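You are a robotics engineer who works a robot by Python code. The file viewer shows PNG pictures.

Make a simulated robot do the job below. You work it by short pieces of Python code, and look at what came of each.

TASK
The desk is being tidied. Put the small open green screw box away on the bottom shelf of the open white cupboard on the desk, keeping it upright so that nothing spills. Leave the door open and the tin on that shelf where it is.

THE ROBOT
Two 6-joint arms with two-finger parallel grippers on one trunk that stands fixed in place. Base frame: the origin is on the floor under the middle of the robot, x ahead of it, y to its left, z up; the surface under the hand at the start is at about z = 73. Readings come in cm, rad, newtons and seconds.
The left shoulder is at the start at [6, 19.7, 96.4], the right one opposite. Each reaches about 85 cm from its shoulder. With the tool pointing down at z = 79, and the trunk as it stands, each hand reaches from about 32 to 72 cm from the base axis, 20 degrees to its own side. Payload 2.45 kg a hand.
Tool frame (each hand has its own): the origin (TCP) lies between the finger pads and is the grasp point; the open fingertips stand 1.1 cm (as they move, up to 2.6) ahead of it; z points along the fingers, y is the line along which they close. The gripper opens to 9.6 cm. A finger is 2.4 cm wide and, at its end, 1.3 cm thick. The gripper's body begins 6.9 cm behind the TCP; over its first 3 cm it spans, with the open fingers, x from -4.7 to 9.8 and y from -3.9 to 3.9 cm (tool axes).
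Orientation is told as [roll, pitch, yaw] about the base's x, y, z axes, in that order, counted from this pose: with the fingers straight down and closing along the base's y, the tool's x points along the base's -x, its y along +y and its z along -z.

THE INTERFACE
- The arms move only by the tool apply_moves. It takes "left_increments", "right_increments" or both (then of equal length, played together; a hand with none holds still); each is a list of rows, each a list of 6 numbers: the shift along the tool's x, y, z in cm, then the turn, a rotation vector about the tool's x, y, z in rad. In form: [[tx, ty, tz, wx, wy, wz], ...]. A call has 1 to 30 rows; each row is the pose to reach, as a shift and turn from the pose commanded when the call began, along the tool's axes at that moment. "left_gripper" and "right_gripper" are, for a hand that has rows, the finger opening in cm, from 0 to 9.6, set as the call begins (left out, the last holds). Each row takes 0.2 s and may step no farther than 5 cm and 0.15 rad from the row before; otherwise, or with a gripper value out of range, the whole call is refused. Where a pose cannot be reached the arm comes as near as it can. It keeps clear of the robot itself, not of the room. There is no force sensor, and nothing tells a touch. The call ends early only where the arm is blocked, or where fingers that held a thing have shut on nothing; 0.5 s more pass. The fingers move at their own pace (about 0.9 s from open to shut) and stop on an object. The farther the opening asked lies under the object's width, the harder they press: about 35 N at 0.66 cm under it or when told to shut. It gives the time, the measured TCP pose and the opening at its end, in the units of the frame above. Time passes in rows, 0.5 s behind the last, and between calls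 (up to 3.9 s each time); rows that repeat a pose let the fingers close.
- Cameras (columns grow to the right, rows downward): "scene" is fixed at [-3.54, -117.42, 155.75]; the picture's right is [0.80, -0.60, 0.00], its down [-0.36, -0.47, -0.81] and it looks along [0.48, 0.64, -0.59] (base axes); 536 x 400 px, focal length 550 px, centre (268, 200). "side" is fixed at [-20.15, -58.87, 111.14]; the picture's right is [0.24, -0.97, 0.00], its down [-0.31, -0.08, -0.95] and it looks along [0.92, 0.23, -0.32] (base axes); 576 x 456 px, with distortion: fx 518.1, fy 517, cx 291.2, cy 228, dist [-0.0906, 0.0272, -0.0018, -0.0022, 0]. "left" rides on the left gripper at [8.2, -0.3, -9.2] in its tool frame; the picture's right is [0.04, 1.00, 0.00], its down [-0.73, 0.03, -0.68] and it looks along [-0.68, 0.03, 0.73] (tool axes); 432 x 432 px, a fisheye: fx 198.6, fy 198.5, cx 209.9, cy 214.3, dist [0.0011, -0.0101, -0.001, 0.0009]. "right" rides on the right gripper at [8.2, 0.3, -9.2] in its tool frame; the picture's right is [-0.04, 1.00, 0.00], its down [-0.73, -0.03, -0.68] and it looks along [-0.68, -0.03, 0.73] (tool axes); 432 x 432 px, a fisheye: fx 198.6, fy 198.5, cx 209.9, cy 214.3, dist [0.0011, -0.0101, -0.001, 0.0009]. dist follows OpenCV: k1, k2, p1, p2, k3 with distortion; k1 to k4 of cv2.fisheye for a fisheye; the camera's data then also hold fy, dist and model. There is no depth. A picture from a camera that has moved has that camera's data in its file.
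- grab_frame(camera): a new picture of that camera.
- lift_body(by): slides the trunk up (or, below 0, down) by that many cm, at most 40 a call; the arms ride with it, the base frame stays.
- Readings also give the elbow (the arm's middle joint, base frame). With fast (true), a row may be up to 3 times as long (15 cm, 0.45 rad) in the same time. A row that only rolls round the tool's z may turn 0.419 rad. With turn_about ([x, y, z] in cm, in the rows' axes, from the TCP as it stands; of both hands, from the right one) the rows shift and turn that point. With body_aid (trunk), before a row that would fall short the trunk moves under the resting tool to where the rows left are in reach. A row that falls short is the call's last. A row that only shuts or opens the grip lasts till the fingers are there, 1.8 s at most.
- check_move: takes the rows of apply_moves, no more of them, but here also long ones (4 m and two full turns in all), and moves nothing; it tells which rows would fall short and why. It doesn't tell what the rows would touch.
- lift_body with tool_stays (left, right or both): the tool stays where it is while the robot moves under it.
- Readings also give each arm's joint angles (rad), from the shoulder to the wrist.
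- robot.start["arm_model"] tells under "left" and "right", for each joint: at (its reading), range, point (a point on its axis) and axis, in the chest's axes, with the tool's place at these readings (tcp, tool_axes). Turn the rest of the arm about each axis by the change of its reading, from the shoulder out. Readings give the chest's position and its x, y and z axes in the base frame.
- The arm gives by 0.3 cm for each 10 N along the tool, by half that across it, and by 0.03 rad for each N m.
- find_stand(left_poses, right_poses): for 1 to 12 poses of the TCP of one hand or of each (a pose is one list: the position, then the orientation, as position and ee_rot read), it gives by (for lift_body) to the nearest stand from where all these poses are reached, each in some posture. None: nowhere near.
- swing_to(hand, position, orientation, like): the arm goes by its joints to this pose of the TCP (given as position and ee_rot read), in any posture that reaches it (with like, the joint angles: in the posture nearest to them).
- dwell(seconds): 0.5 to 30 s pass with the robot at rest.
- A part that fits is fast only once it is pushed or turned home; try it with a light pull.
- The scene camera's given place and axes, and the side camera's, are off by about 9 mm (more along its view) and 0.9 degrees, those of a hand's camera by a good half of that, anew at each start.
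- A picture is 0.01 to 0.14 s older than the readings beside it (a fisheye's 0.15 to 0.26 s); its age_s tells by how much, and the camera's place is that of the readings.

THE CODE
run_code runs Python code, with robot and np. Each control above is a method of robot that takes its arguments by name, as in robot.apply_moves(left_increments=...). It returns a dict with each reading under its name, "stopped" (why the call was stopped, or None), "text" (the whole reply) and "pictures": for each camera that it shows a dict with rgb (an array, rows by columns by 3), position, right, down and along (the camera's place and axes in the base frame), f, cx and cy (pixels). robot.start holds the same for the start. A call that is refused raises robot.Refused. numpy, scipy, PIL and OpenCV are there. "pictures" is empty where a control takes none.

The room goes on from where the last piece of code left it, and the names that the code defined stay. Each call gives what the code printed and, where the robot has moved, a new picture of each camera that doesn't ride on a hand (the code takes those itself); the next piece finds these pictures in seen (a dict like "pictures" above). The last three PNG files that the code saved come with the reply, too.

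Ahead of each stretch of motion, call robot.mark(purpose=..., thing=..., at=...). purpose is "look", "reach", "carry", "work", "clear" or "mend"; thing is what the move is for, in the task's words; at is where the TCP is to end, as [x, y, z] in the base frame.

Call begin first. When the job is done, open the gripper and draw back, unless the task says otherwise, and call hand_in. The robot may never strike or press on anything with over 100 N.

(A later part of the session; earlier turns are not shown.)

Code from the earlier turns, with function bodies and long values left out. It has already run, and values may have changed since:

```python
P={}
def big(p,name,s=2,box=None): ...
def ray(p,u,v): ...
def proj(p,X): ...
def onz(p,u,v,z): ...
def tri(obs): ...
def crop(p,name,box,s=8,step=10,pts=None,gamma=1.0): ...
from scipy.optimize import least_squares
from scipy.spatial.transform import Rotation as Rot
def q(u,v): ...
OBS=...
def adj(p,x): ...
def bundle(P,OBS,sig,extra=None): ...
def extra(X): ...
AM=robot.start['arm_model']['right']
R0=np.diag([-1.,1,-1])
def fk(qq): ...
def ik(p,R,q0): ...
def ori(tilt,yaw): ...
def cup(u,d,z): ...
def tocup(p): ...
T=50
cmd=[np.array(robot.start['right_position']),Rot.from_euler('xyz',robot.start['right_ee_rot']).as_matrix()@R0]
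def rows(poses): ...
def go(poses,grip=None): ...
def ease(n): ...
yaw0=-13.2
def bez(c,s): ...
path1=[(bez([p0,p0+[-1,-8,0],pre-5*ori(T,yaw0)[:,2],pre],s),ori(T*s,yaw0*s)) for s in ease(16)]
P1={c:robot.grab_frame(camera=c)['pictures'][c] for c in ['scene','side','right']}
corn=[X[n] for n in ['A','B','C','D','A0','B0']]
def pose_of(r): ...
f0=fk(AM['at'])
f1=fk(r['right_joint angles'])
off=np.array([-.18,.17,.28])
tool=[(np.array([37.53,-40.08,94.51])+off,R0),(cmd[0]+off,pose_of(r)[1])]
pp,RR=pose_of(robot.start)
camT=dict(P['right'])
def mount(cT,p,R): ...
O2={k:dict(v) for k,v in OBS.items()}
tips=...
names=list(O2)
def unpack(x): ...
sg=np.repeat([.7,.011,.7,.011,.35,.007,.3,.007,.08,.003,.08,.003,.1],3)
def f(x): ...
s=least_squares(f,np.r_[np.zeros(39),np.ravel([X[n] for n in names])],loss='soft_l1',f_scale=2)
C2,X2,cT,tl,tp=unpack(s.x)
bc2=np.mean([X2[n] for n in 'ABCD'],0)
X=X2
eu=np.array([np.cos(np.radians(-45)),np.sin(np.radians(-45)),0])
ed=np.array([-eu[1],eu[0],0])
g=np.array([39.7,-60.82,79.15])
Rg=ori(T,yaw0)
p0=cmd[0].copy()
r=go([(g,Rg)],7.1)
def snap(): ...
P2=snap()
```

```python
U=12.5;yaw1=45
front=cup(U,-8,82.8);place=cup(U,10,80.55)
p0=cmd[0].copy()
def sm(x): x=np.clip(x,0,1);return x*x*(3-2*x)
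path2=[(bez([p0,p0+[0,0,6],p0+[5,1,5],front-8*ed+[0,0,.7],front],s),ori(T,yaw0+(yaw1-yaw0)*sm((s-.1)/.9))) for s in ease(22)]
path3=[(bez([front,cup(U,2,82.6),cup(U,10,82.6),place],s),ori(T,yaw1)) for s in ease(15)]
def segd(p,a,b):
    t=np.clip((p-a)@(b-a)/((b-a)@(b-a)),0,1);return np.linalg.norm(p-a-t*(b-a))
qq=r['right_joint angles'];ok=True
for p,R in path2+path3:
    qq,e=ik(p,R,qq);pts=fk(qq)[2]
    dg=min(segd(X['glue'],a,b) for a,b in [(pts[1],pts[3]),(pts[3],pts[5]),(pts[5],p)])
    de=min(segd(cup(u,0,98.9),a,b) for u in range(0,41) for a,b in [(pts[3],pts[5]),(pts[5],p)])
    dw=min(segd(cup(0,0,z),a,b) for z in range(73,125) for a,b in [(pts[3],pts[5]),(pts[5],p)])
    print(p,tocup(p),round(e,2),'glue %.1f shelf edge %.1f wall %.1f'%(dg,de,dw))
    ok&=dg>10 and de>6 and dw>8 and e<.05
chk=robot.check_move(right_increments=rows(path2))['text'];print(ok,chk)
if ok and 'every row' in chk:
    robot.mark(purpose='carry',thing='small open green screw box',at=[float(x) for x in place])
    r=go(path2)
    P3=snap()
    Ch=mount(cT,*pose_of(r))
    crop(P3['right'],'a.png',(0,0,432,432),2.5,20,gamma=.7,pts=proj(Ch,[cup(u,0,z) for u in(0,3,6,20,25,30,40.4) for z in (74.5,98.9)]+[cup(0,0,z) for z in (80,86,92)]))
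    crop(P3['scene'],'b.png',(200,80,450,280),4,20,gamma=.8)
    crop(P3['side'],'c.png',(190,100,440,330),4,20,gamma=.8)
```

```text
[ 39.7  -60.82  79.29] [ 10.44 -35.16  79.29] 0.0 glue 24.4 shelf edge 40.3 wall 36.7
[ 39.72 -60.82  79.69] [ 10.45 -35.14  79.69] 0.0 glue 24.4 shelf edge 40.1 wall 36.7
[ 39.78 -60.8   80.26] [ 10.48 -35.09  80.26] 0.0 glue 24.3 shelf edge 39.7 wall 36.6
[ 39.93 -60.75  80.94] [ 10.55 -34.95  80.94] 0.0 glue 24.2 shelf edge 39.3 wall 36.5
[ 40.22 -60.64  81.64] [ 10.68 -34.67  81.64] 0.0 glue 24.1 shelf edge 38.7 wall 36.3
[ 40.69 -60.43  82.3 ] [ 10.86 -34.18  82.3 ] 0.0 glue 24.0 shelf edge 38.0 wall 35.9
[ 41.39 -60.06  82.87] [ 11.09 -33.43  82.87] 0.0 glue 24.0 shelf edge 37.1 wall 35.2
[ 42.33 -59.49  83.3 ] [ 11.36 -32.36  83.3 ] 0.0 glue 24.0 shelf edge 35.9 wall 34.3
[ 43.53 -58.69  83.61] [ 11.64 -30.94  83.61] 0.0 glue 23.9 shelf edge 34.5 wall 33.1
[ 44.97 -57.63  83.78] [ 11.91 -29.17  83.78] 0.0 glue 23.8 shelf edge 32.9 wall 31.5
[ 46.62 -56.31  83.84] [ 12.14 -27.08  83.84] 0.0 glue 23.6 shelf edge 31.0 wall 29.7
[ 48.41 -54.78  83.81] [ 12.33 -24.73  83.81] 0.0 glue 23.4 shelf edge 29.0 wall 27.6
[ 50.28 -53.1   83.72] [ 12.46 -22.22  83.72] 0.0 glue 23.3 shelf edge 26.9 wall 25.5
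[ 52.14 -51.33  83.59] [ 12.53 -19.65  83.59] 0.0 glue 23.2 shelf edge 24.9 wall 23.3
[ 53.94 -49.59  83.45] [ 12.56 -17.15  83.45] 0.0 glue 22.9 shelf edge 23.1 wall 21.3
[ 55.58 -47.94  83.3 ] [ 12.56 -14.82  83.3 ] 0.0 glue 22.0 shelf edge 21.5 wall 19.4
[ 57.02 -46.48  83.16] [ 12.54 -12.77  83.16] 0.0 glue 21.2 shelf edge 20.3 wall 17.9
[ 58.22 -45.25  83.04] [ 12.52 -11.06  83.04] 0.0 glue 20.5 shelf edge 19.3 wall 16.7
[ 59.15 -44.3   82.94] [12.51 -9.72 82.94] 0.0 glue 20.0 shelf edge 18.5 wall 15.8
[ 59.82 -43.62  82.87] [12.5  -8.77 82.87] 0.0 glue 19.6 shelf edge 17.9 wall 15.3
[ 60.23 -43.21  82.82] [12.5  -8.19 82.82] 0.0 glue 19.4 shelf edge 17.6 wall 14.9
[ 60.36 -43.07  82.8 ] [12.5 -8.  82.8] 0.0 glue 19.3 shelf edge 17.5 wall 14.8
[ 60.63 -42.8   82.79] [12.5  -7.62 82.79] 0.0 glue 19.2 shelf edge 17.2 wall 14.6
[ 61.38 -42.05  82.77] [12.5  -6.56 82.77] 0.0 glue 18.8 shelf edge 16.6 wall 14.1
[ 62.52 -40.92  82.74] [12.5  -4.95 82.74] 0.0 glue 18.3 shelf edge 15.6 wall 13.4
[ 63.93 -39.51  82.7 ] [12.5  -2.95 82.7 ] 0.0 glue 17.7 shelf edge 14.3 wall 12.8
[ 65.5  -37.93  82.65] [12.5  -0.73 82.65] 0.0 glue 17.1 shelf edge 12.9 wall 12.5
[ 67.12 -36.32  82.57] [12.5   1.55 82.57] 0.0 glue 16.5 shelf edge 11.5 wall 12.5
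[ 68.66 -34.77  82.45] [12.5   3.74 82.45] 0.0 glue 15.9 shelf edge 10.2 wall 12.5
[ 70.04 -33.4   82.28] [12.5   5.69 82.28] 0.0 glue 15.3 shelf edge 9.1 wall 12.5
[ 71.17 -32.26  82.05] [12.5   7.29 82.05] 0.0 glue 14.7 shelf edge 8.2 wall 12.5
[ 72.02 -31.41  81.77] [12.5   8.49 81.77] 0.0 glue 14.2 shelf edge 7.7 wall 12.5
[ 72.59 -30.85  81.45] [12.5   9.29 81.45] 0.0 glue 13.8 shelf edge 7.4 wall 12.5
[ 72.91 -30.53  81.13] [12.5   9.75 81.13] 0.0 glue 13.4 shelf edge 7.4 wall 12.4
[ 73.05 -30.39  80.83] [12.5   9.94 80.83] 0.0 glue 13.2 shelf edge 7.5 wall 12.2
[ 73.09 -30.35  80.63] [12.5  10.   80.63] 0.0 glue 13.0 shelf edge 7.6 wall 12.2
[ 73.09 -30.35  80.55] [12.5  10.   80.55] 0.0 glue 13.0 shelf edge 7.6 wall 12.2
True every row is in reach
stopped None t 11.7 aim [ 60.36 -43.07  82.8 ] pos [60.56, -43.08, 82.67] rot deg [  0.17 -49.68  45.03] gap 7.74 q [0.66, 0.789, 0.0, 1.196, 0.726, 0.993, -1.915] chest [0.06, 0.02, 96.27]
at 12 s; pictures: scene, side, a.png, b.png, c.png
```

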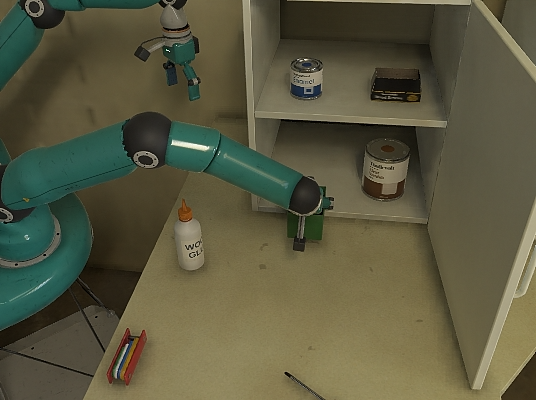

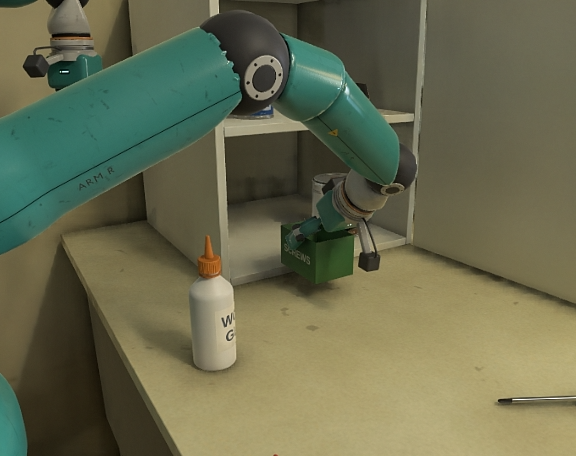

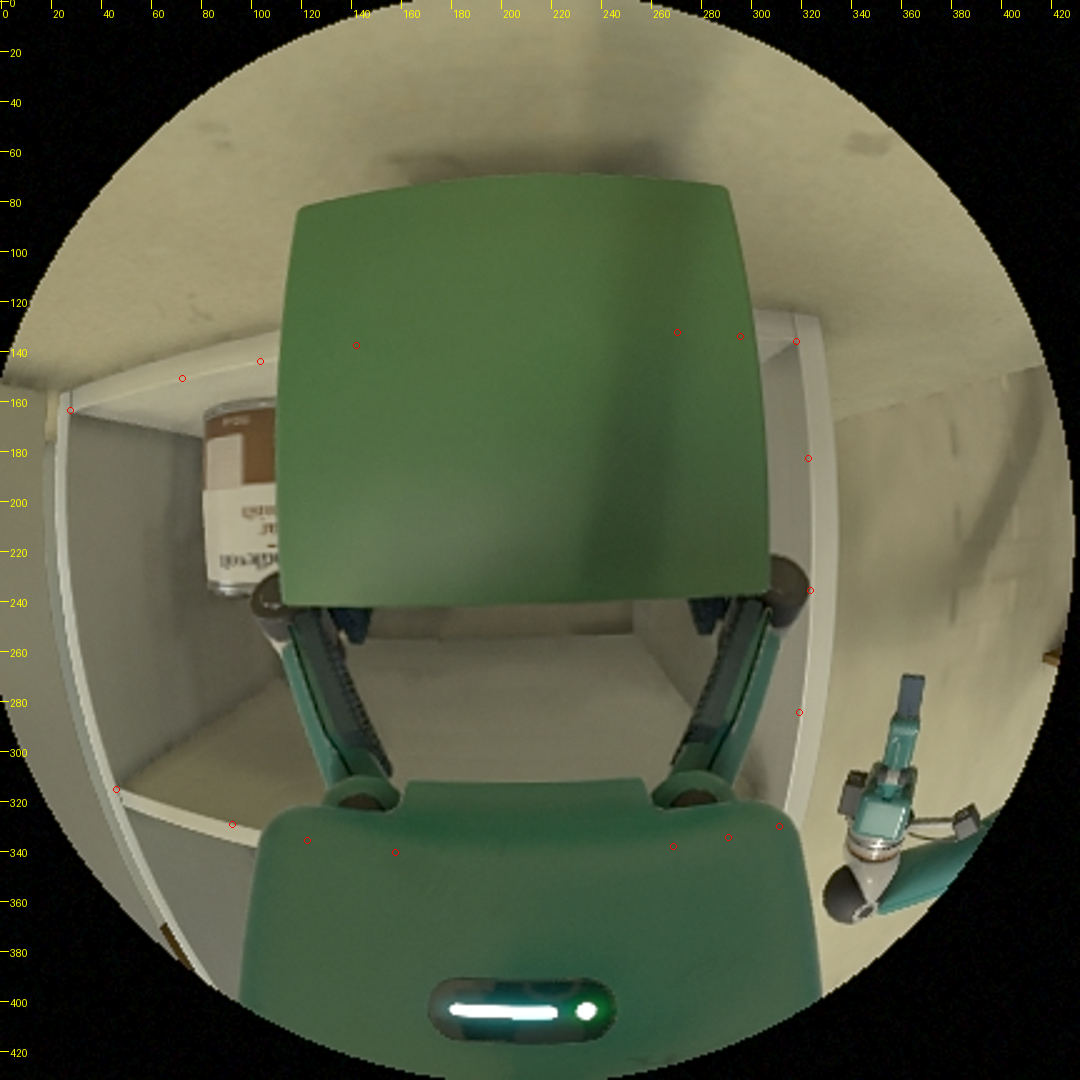

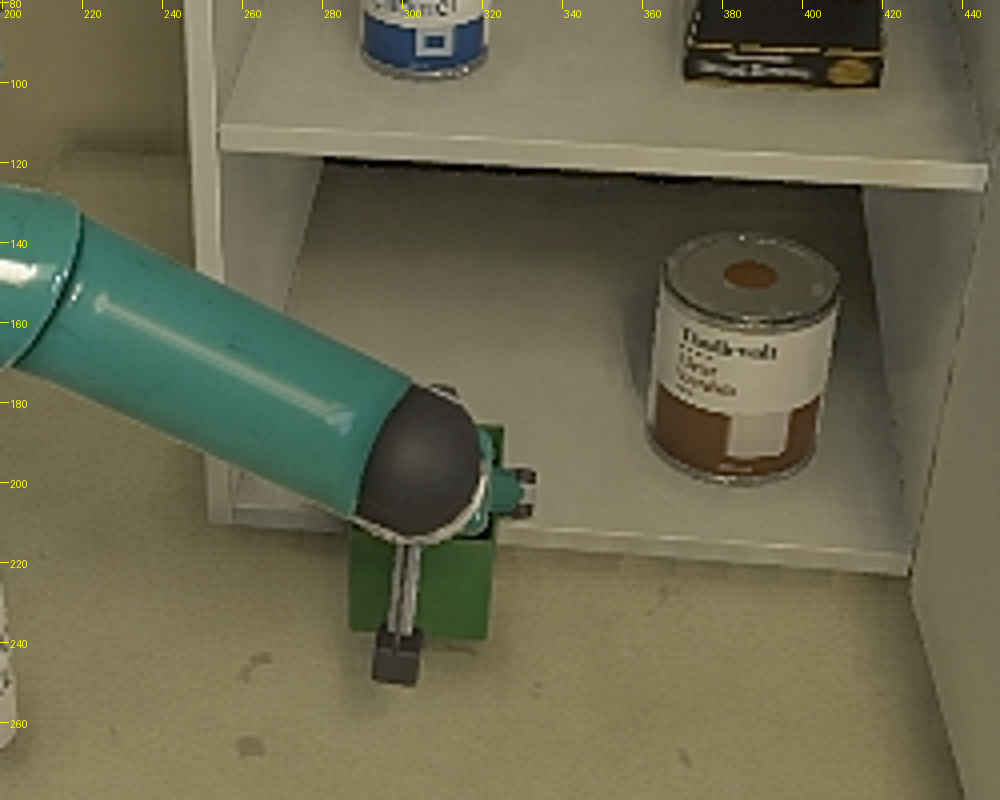

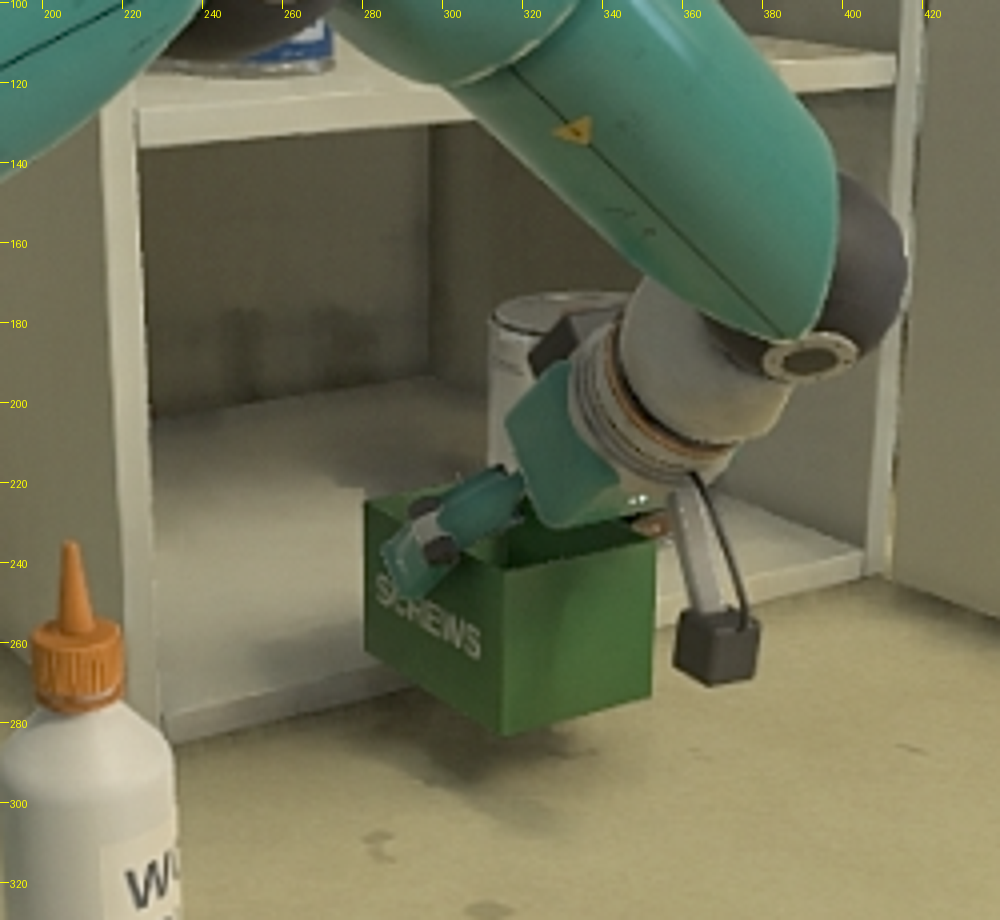

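```python
robot.mark(purpose='carry',thing='small open green screw box',at=[float(x) for x in place])
r=go(path3)
P4=snap()
Ch=mount(cT,*pose_of(r))
foot=[cup(U+a*3.93,10.1+b*5.39,74.52) for a in(-1,1) for b in (-1,1)]
crop(P4['right'],'a.png',(0,0,432,432),2.5,20,gamma=.7,pts=proj(Ch,foot+[cup(u,0,74.52) for u in range(0,41,4)]))
crop(P4['scene'],'b.png',(240,100,420,240),6,20,gamma=.8,pts=proj(C2['scene'],foot))
crop(P4['side'],'c.png',(200,120,380,300),6,20,gamma=.8,pts=proj(C2['side'],foot))
```

```text
stopped None t 14.9 aim [ 73.09 -30.35  80.55] pos [73.26, -30.47, 80.77] rot deg [ -0.23 -49.85  45.21] gap 7.74 q [0.375, 1.077, 0.0, 0.827, 0.648, 0.881, -1.602] chest [0.02, 0.04, 96.28]
at 15 s; pictures: scene, side, a.png, b.png, c.png
```

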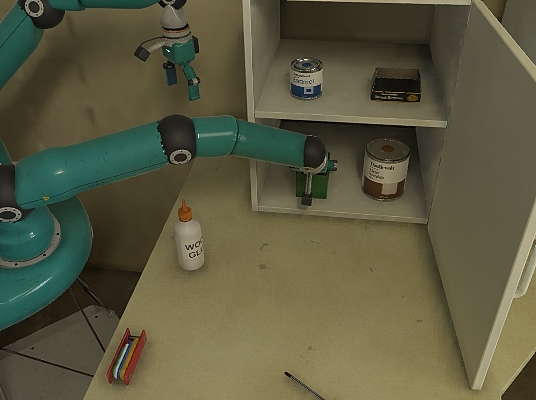

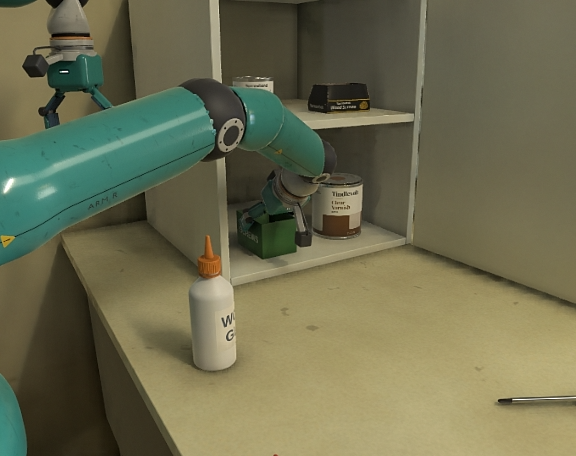

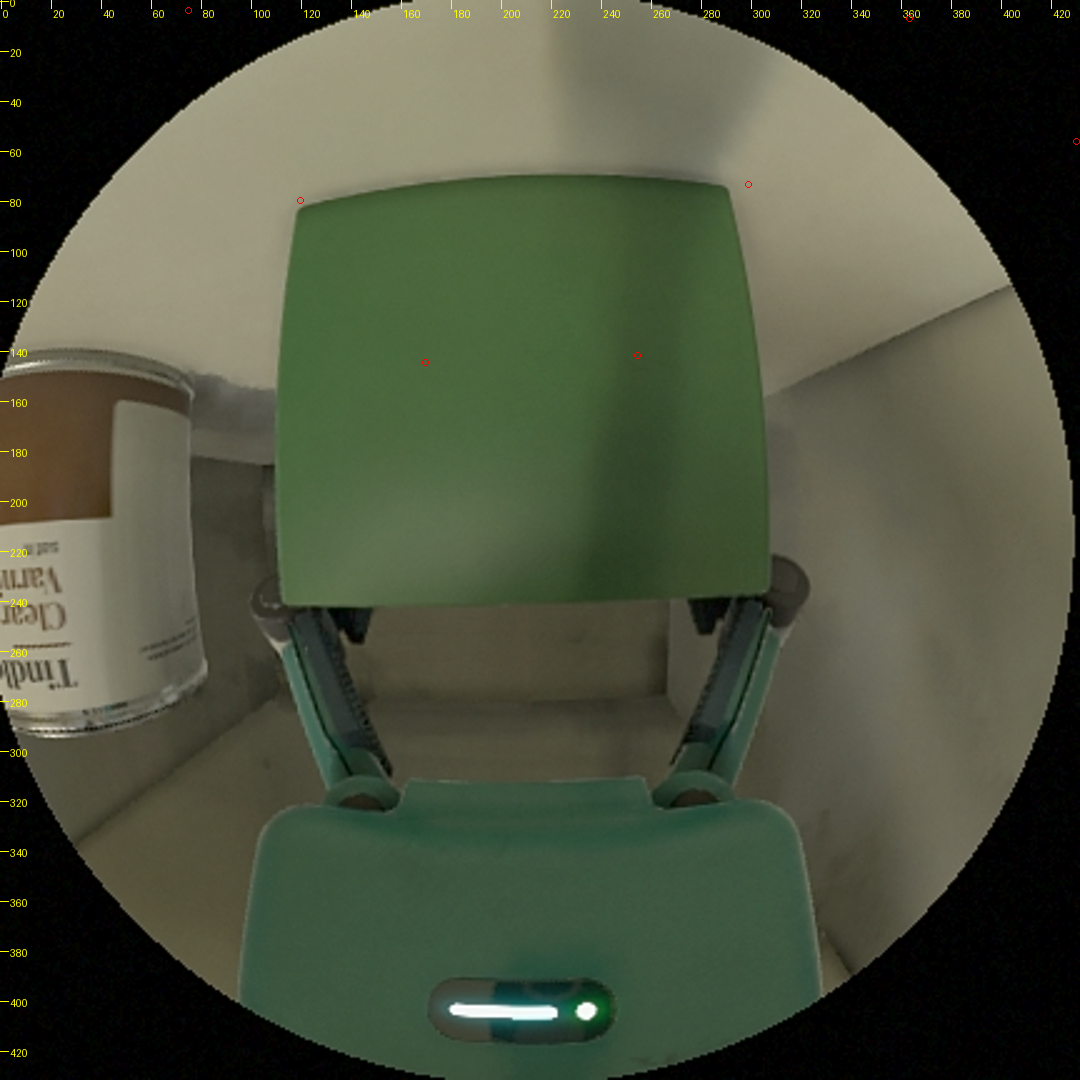

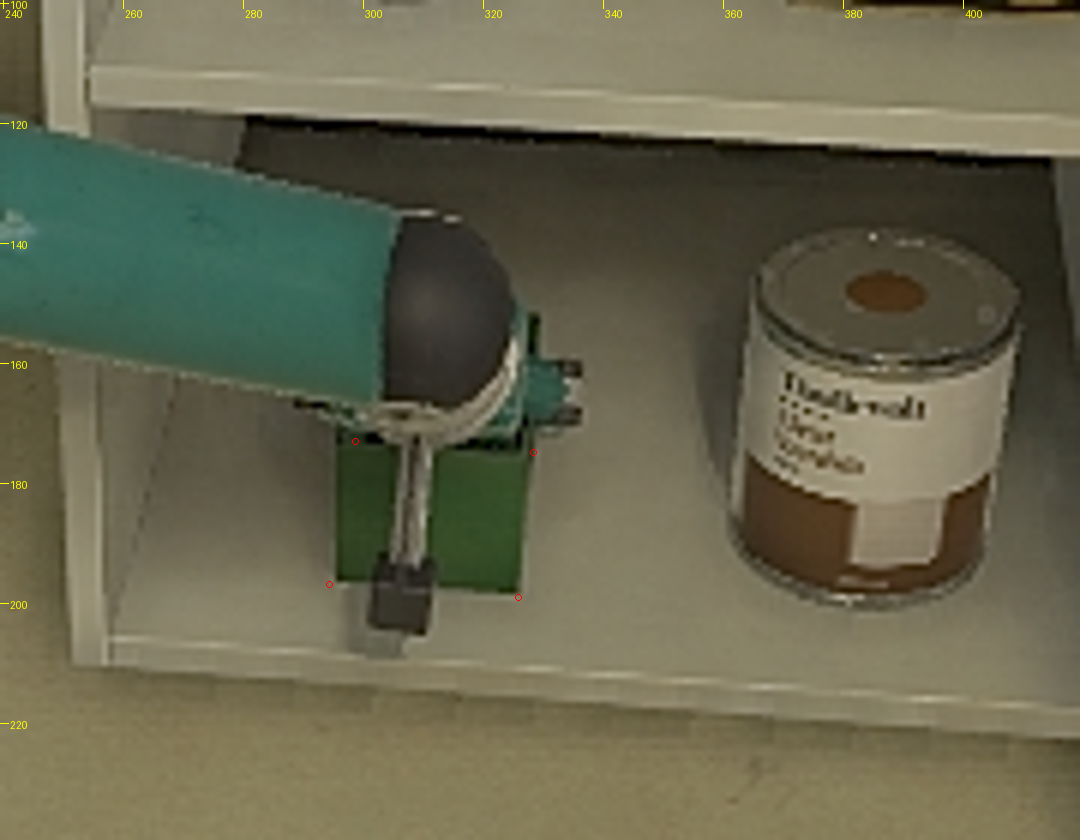

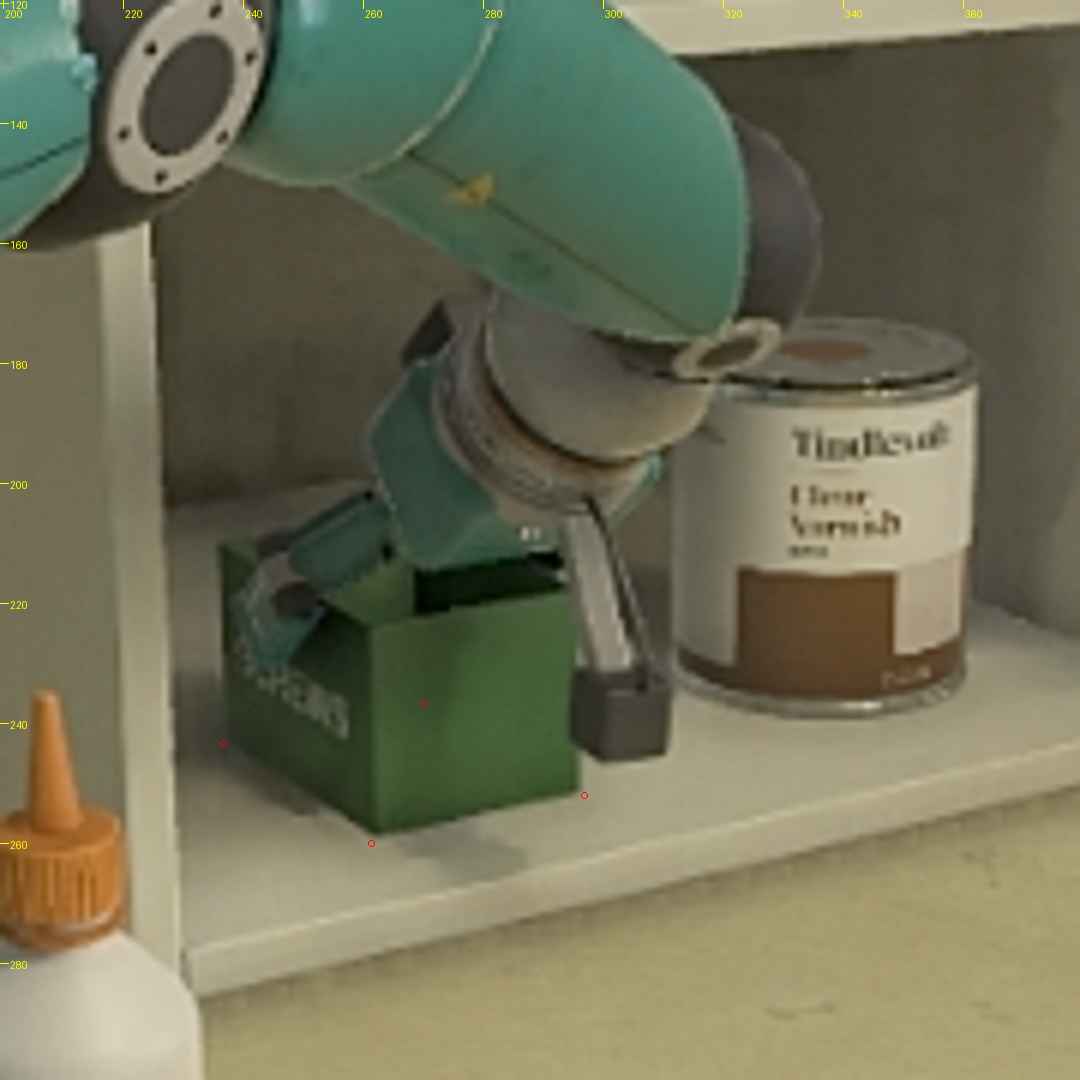

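```python
Rp=ori(T,yaw1);out=cup(U,-11,87)
robot.mark(purpose='clear',thing='small open green screw box',at=[float(x) for x in out])
r=go([(place,Rp)],9.6)
if r['right_finger_gap']>9.3:
    r=go([(bez([place,cup(U,6,82),cup(U,-4,84),out],s),Rp) for s in ease(11)])
P5=snap()
crop(P5['right'],'a.png',(0,0,432,432),2.5,20,gamma=.7)
crop(P5['scene'],'b.png',(240,100,420,240),6,20,gamma=.8,pts=proj(C2['scene'],foot+[X['tin']]))
crop(P5['side'],'c.png',(200,120,380,300),6,20,gamma=.8,pts=proj(C2['side'],foot))
```

```text
stopped None t 15.6 aim [ 73.09 -30.35  80.55] pos [73.17, -30.44, 80.42] rot deg [ -0.23 -49.73  45.21] gap 9.54 q [0.377, 1.082, 0.0, 0.833, 0.651, 0.874, -1.611] chest [0.04, 0.04, 96.26]
stopped None t 18.1 aim [ 58.24 -45.2   87.  ] pos [58.33, -45.14, 86.98] rot deg [ -0.17 -49.9   45.15] gap 9.54 q [0.695, 0.696, 0.0, 1.204, 0.702, 1.073, -1.883] chest [0.04, 0.03, 96.27]
at 18 s; pictures: scene, side, a.png, b.png, c.png
```

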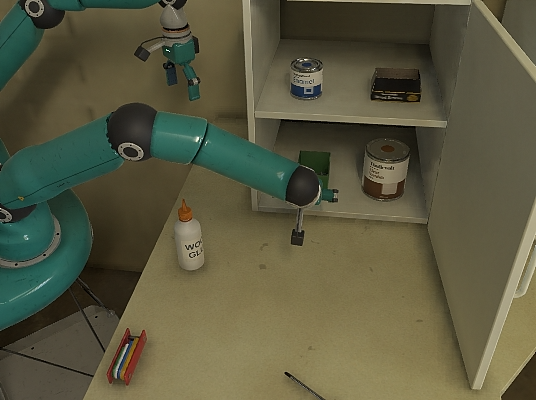

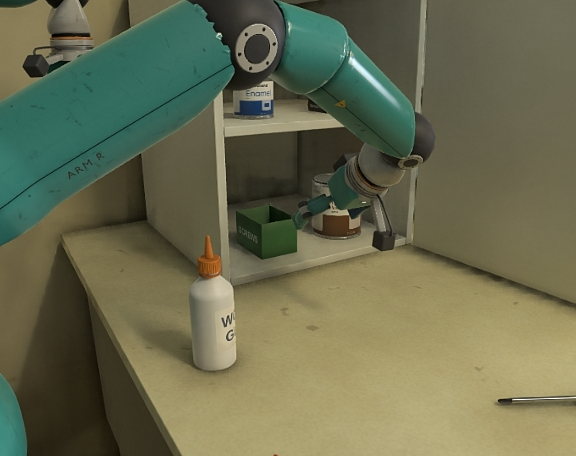

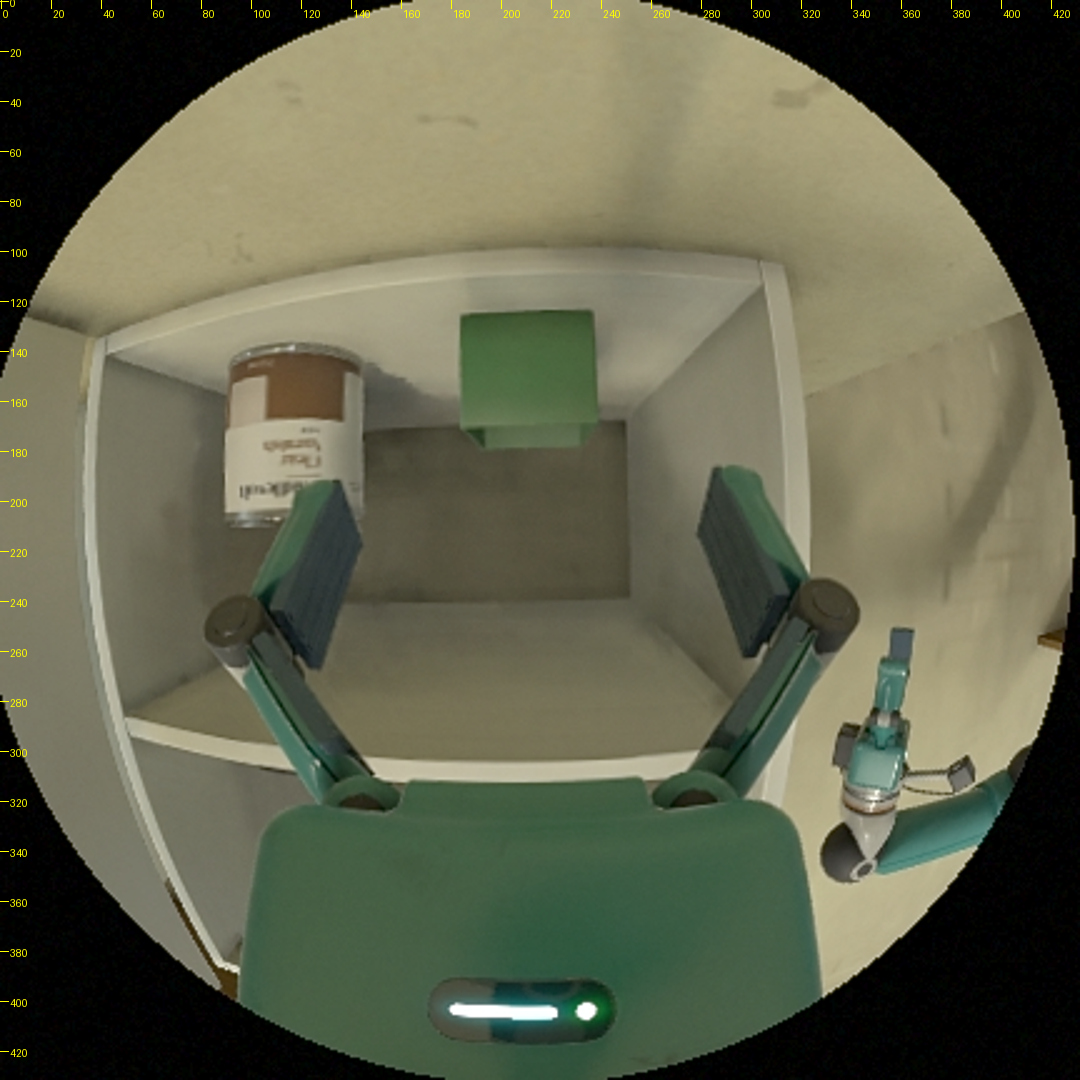

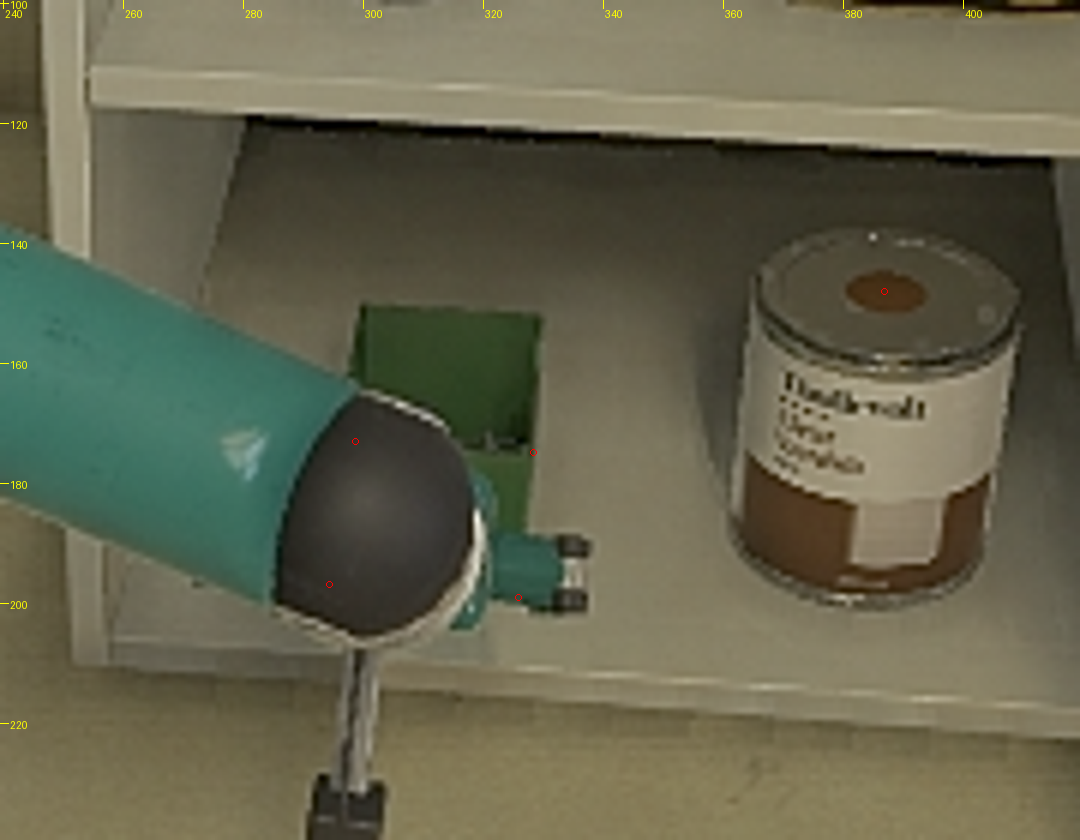

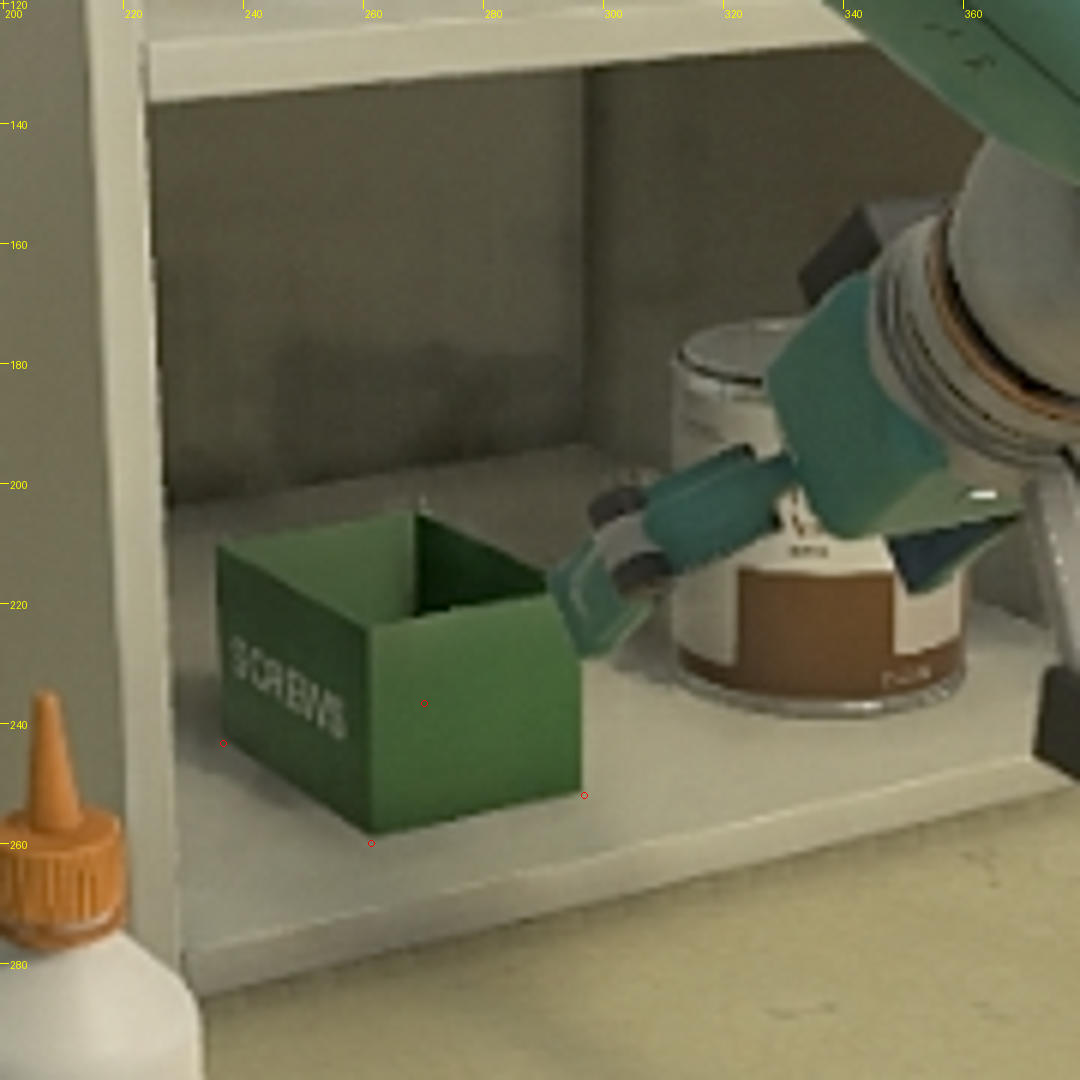

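Request:
hand_in()

```text
Handed in.
```

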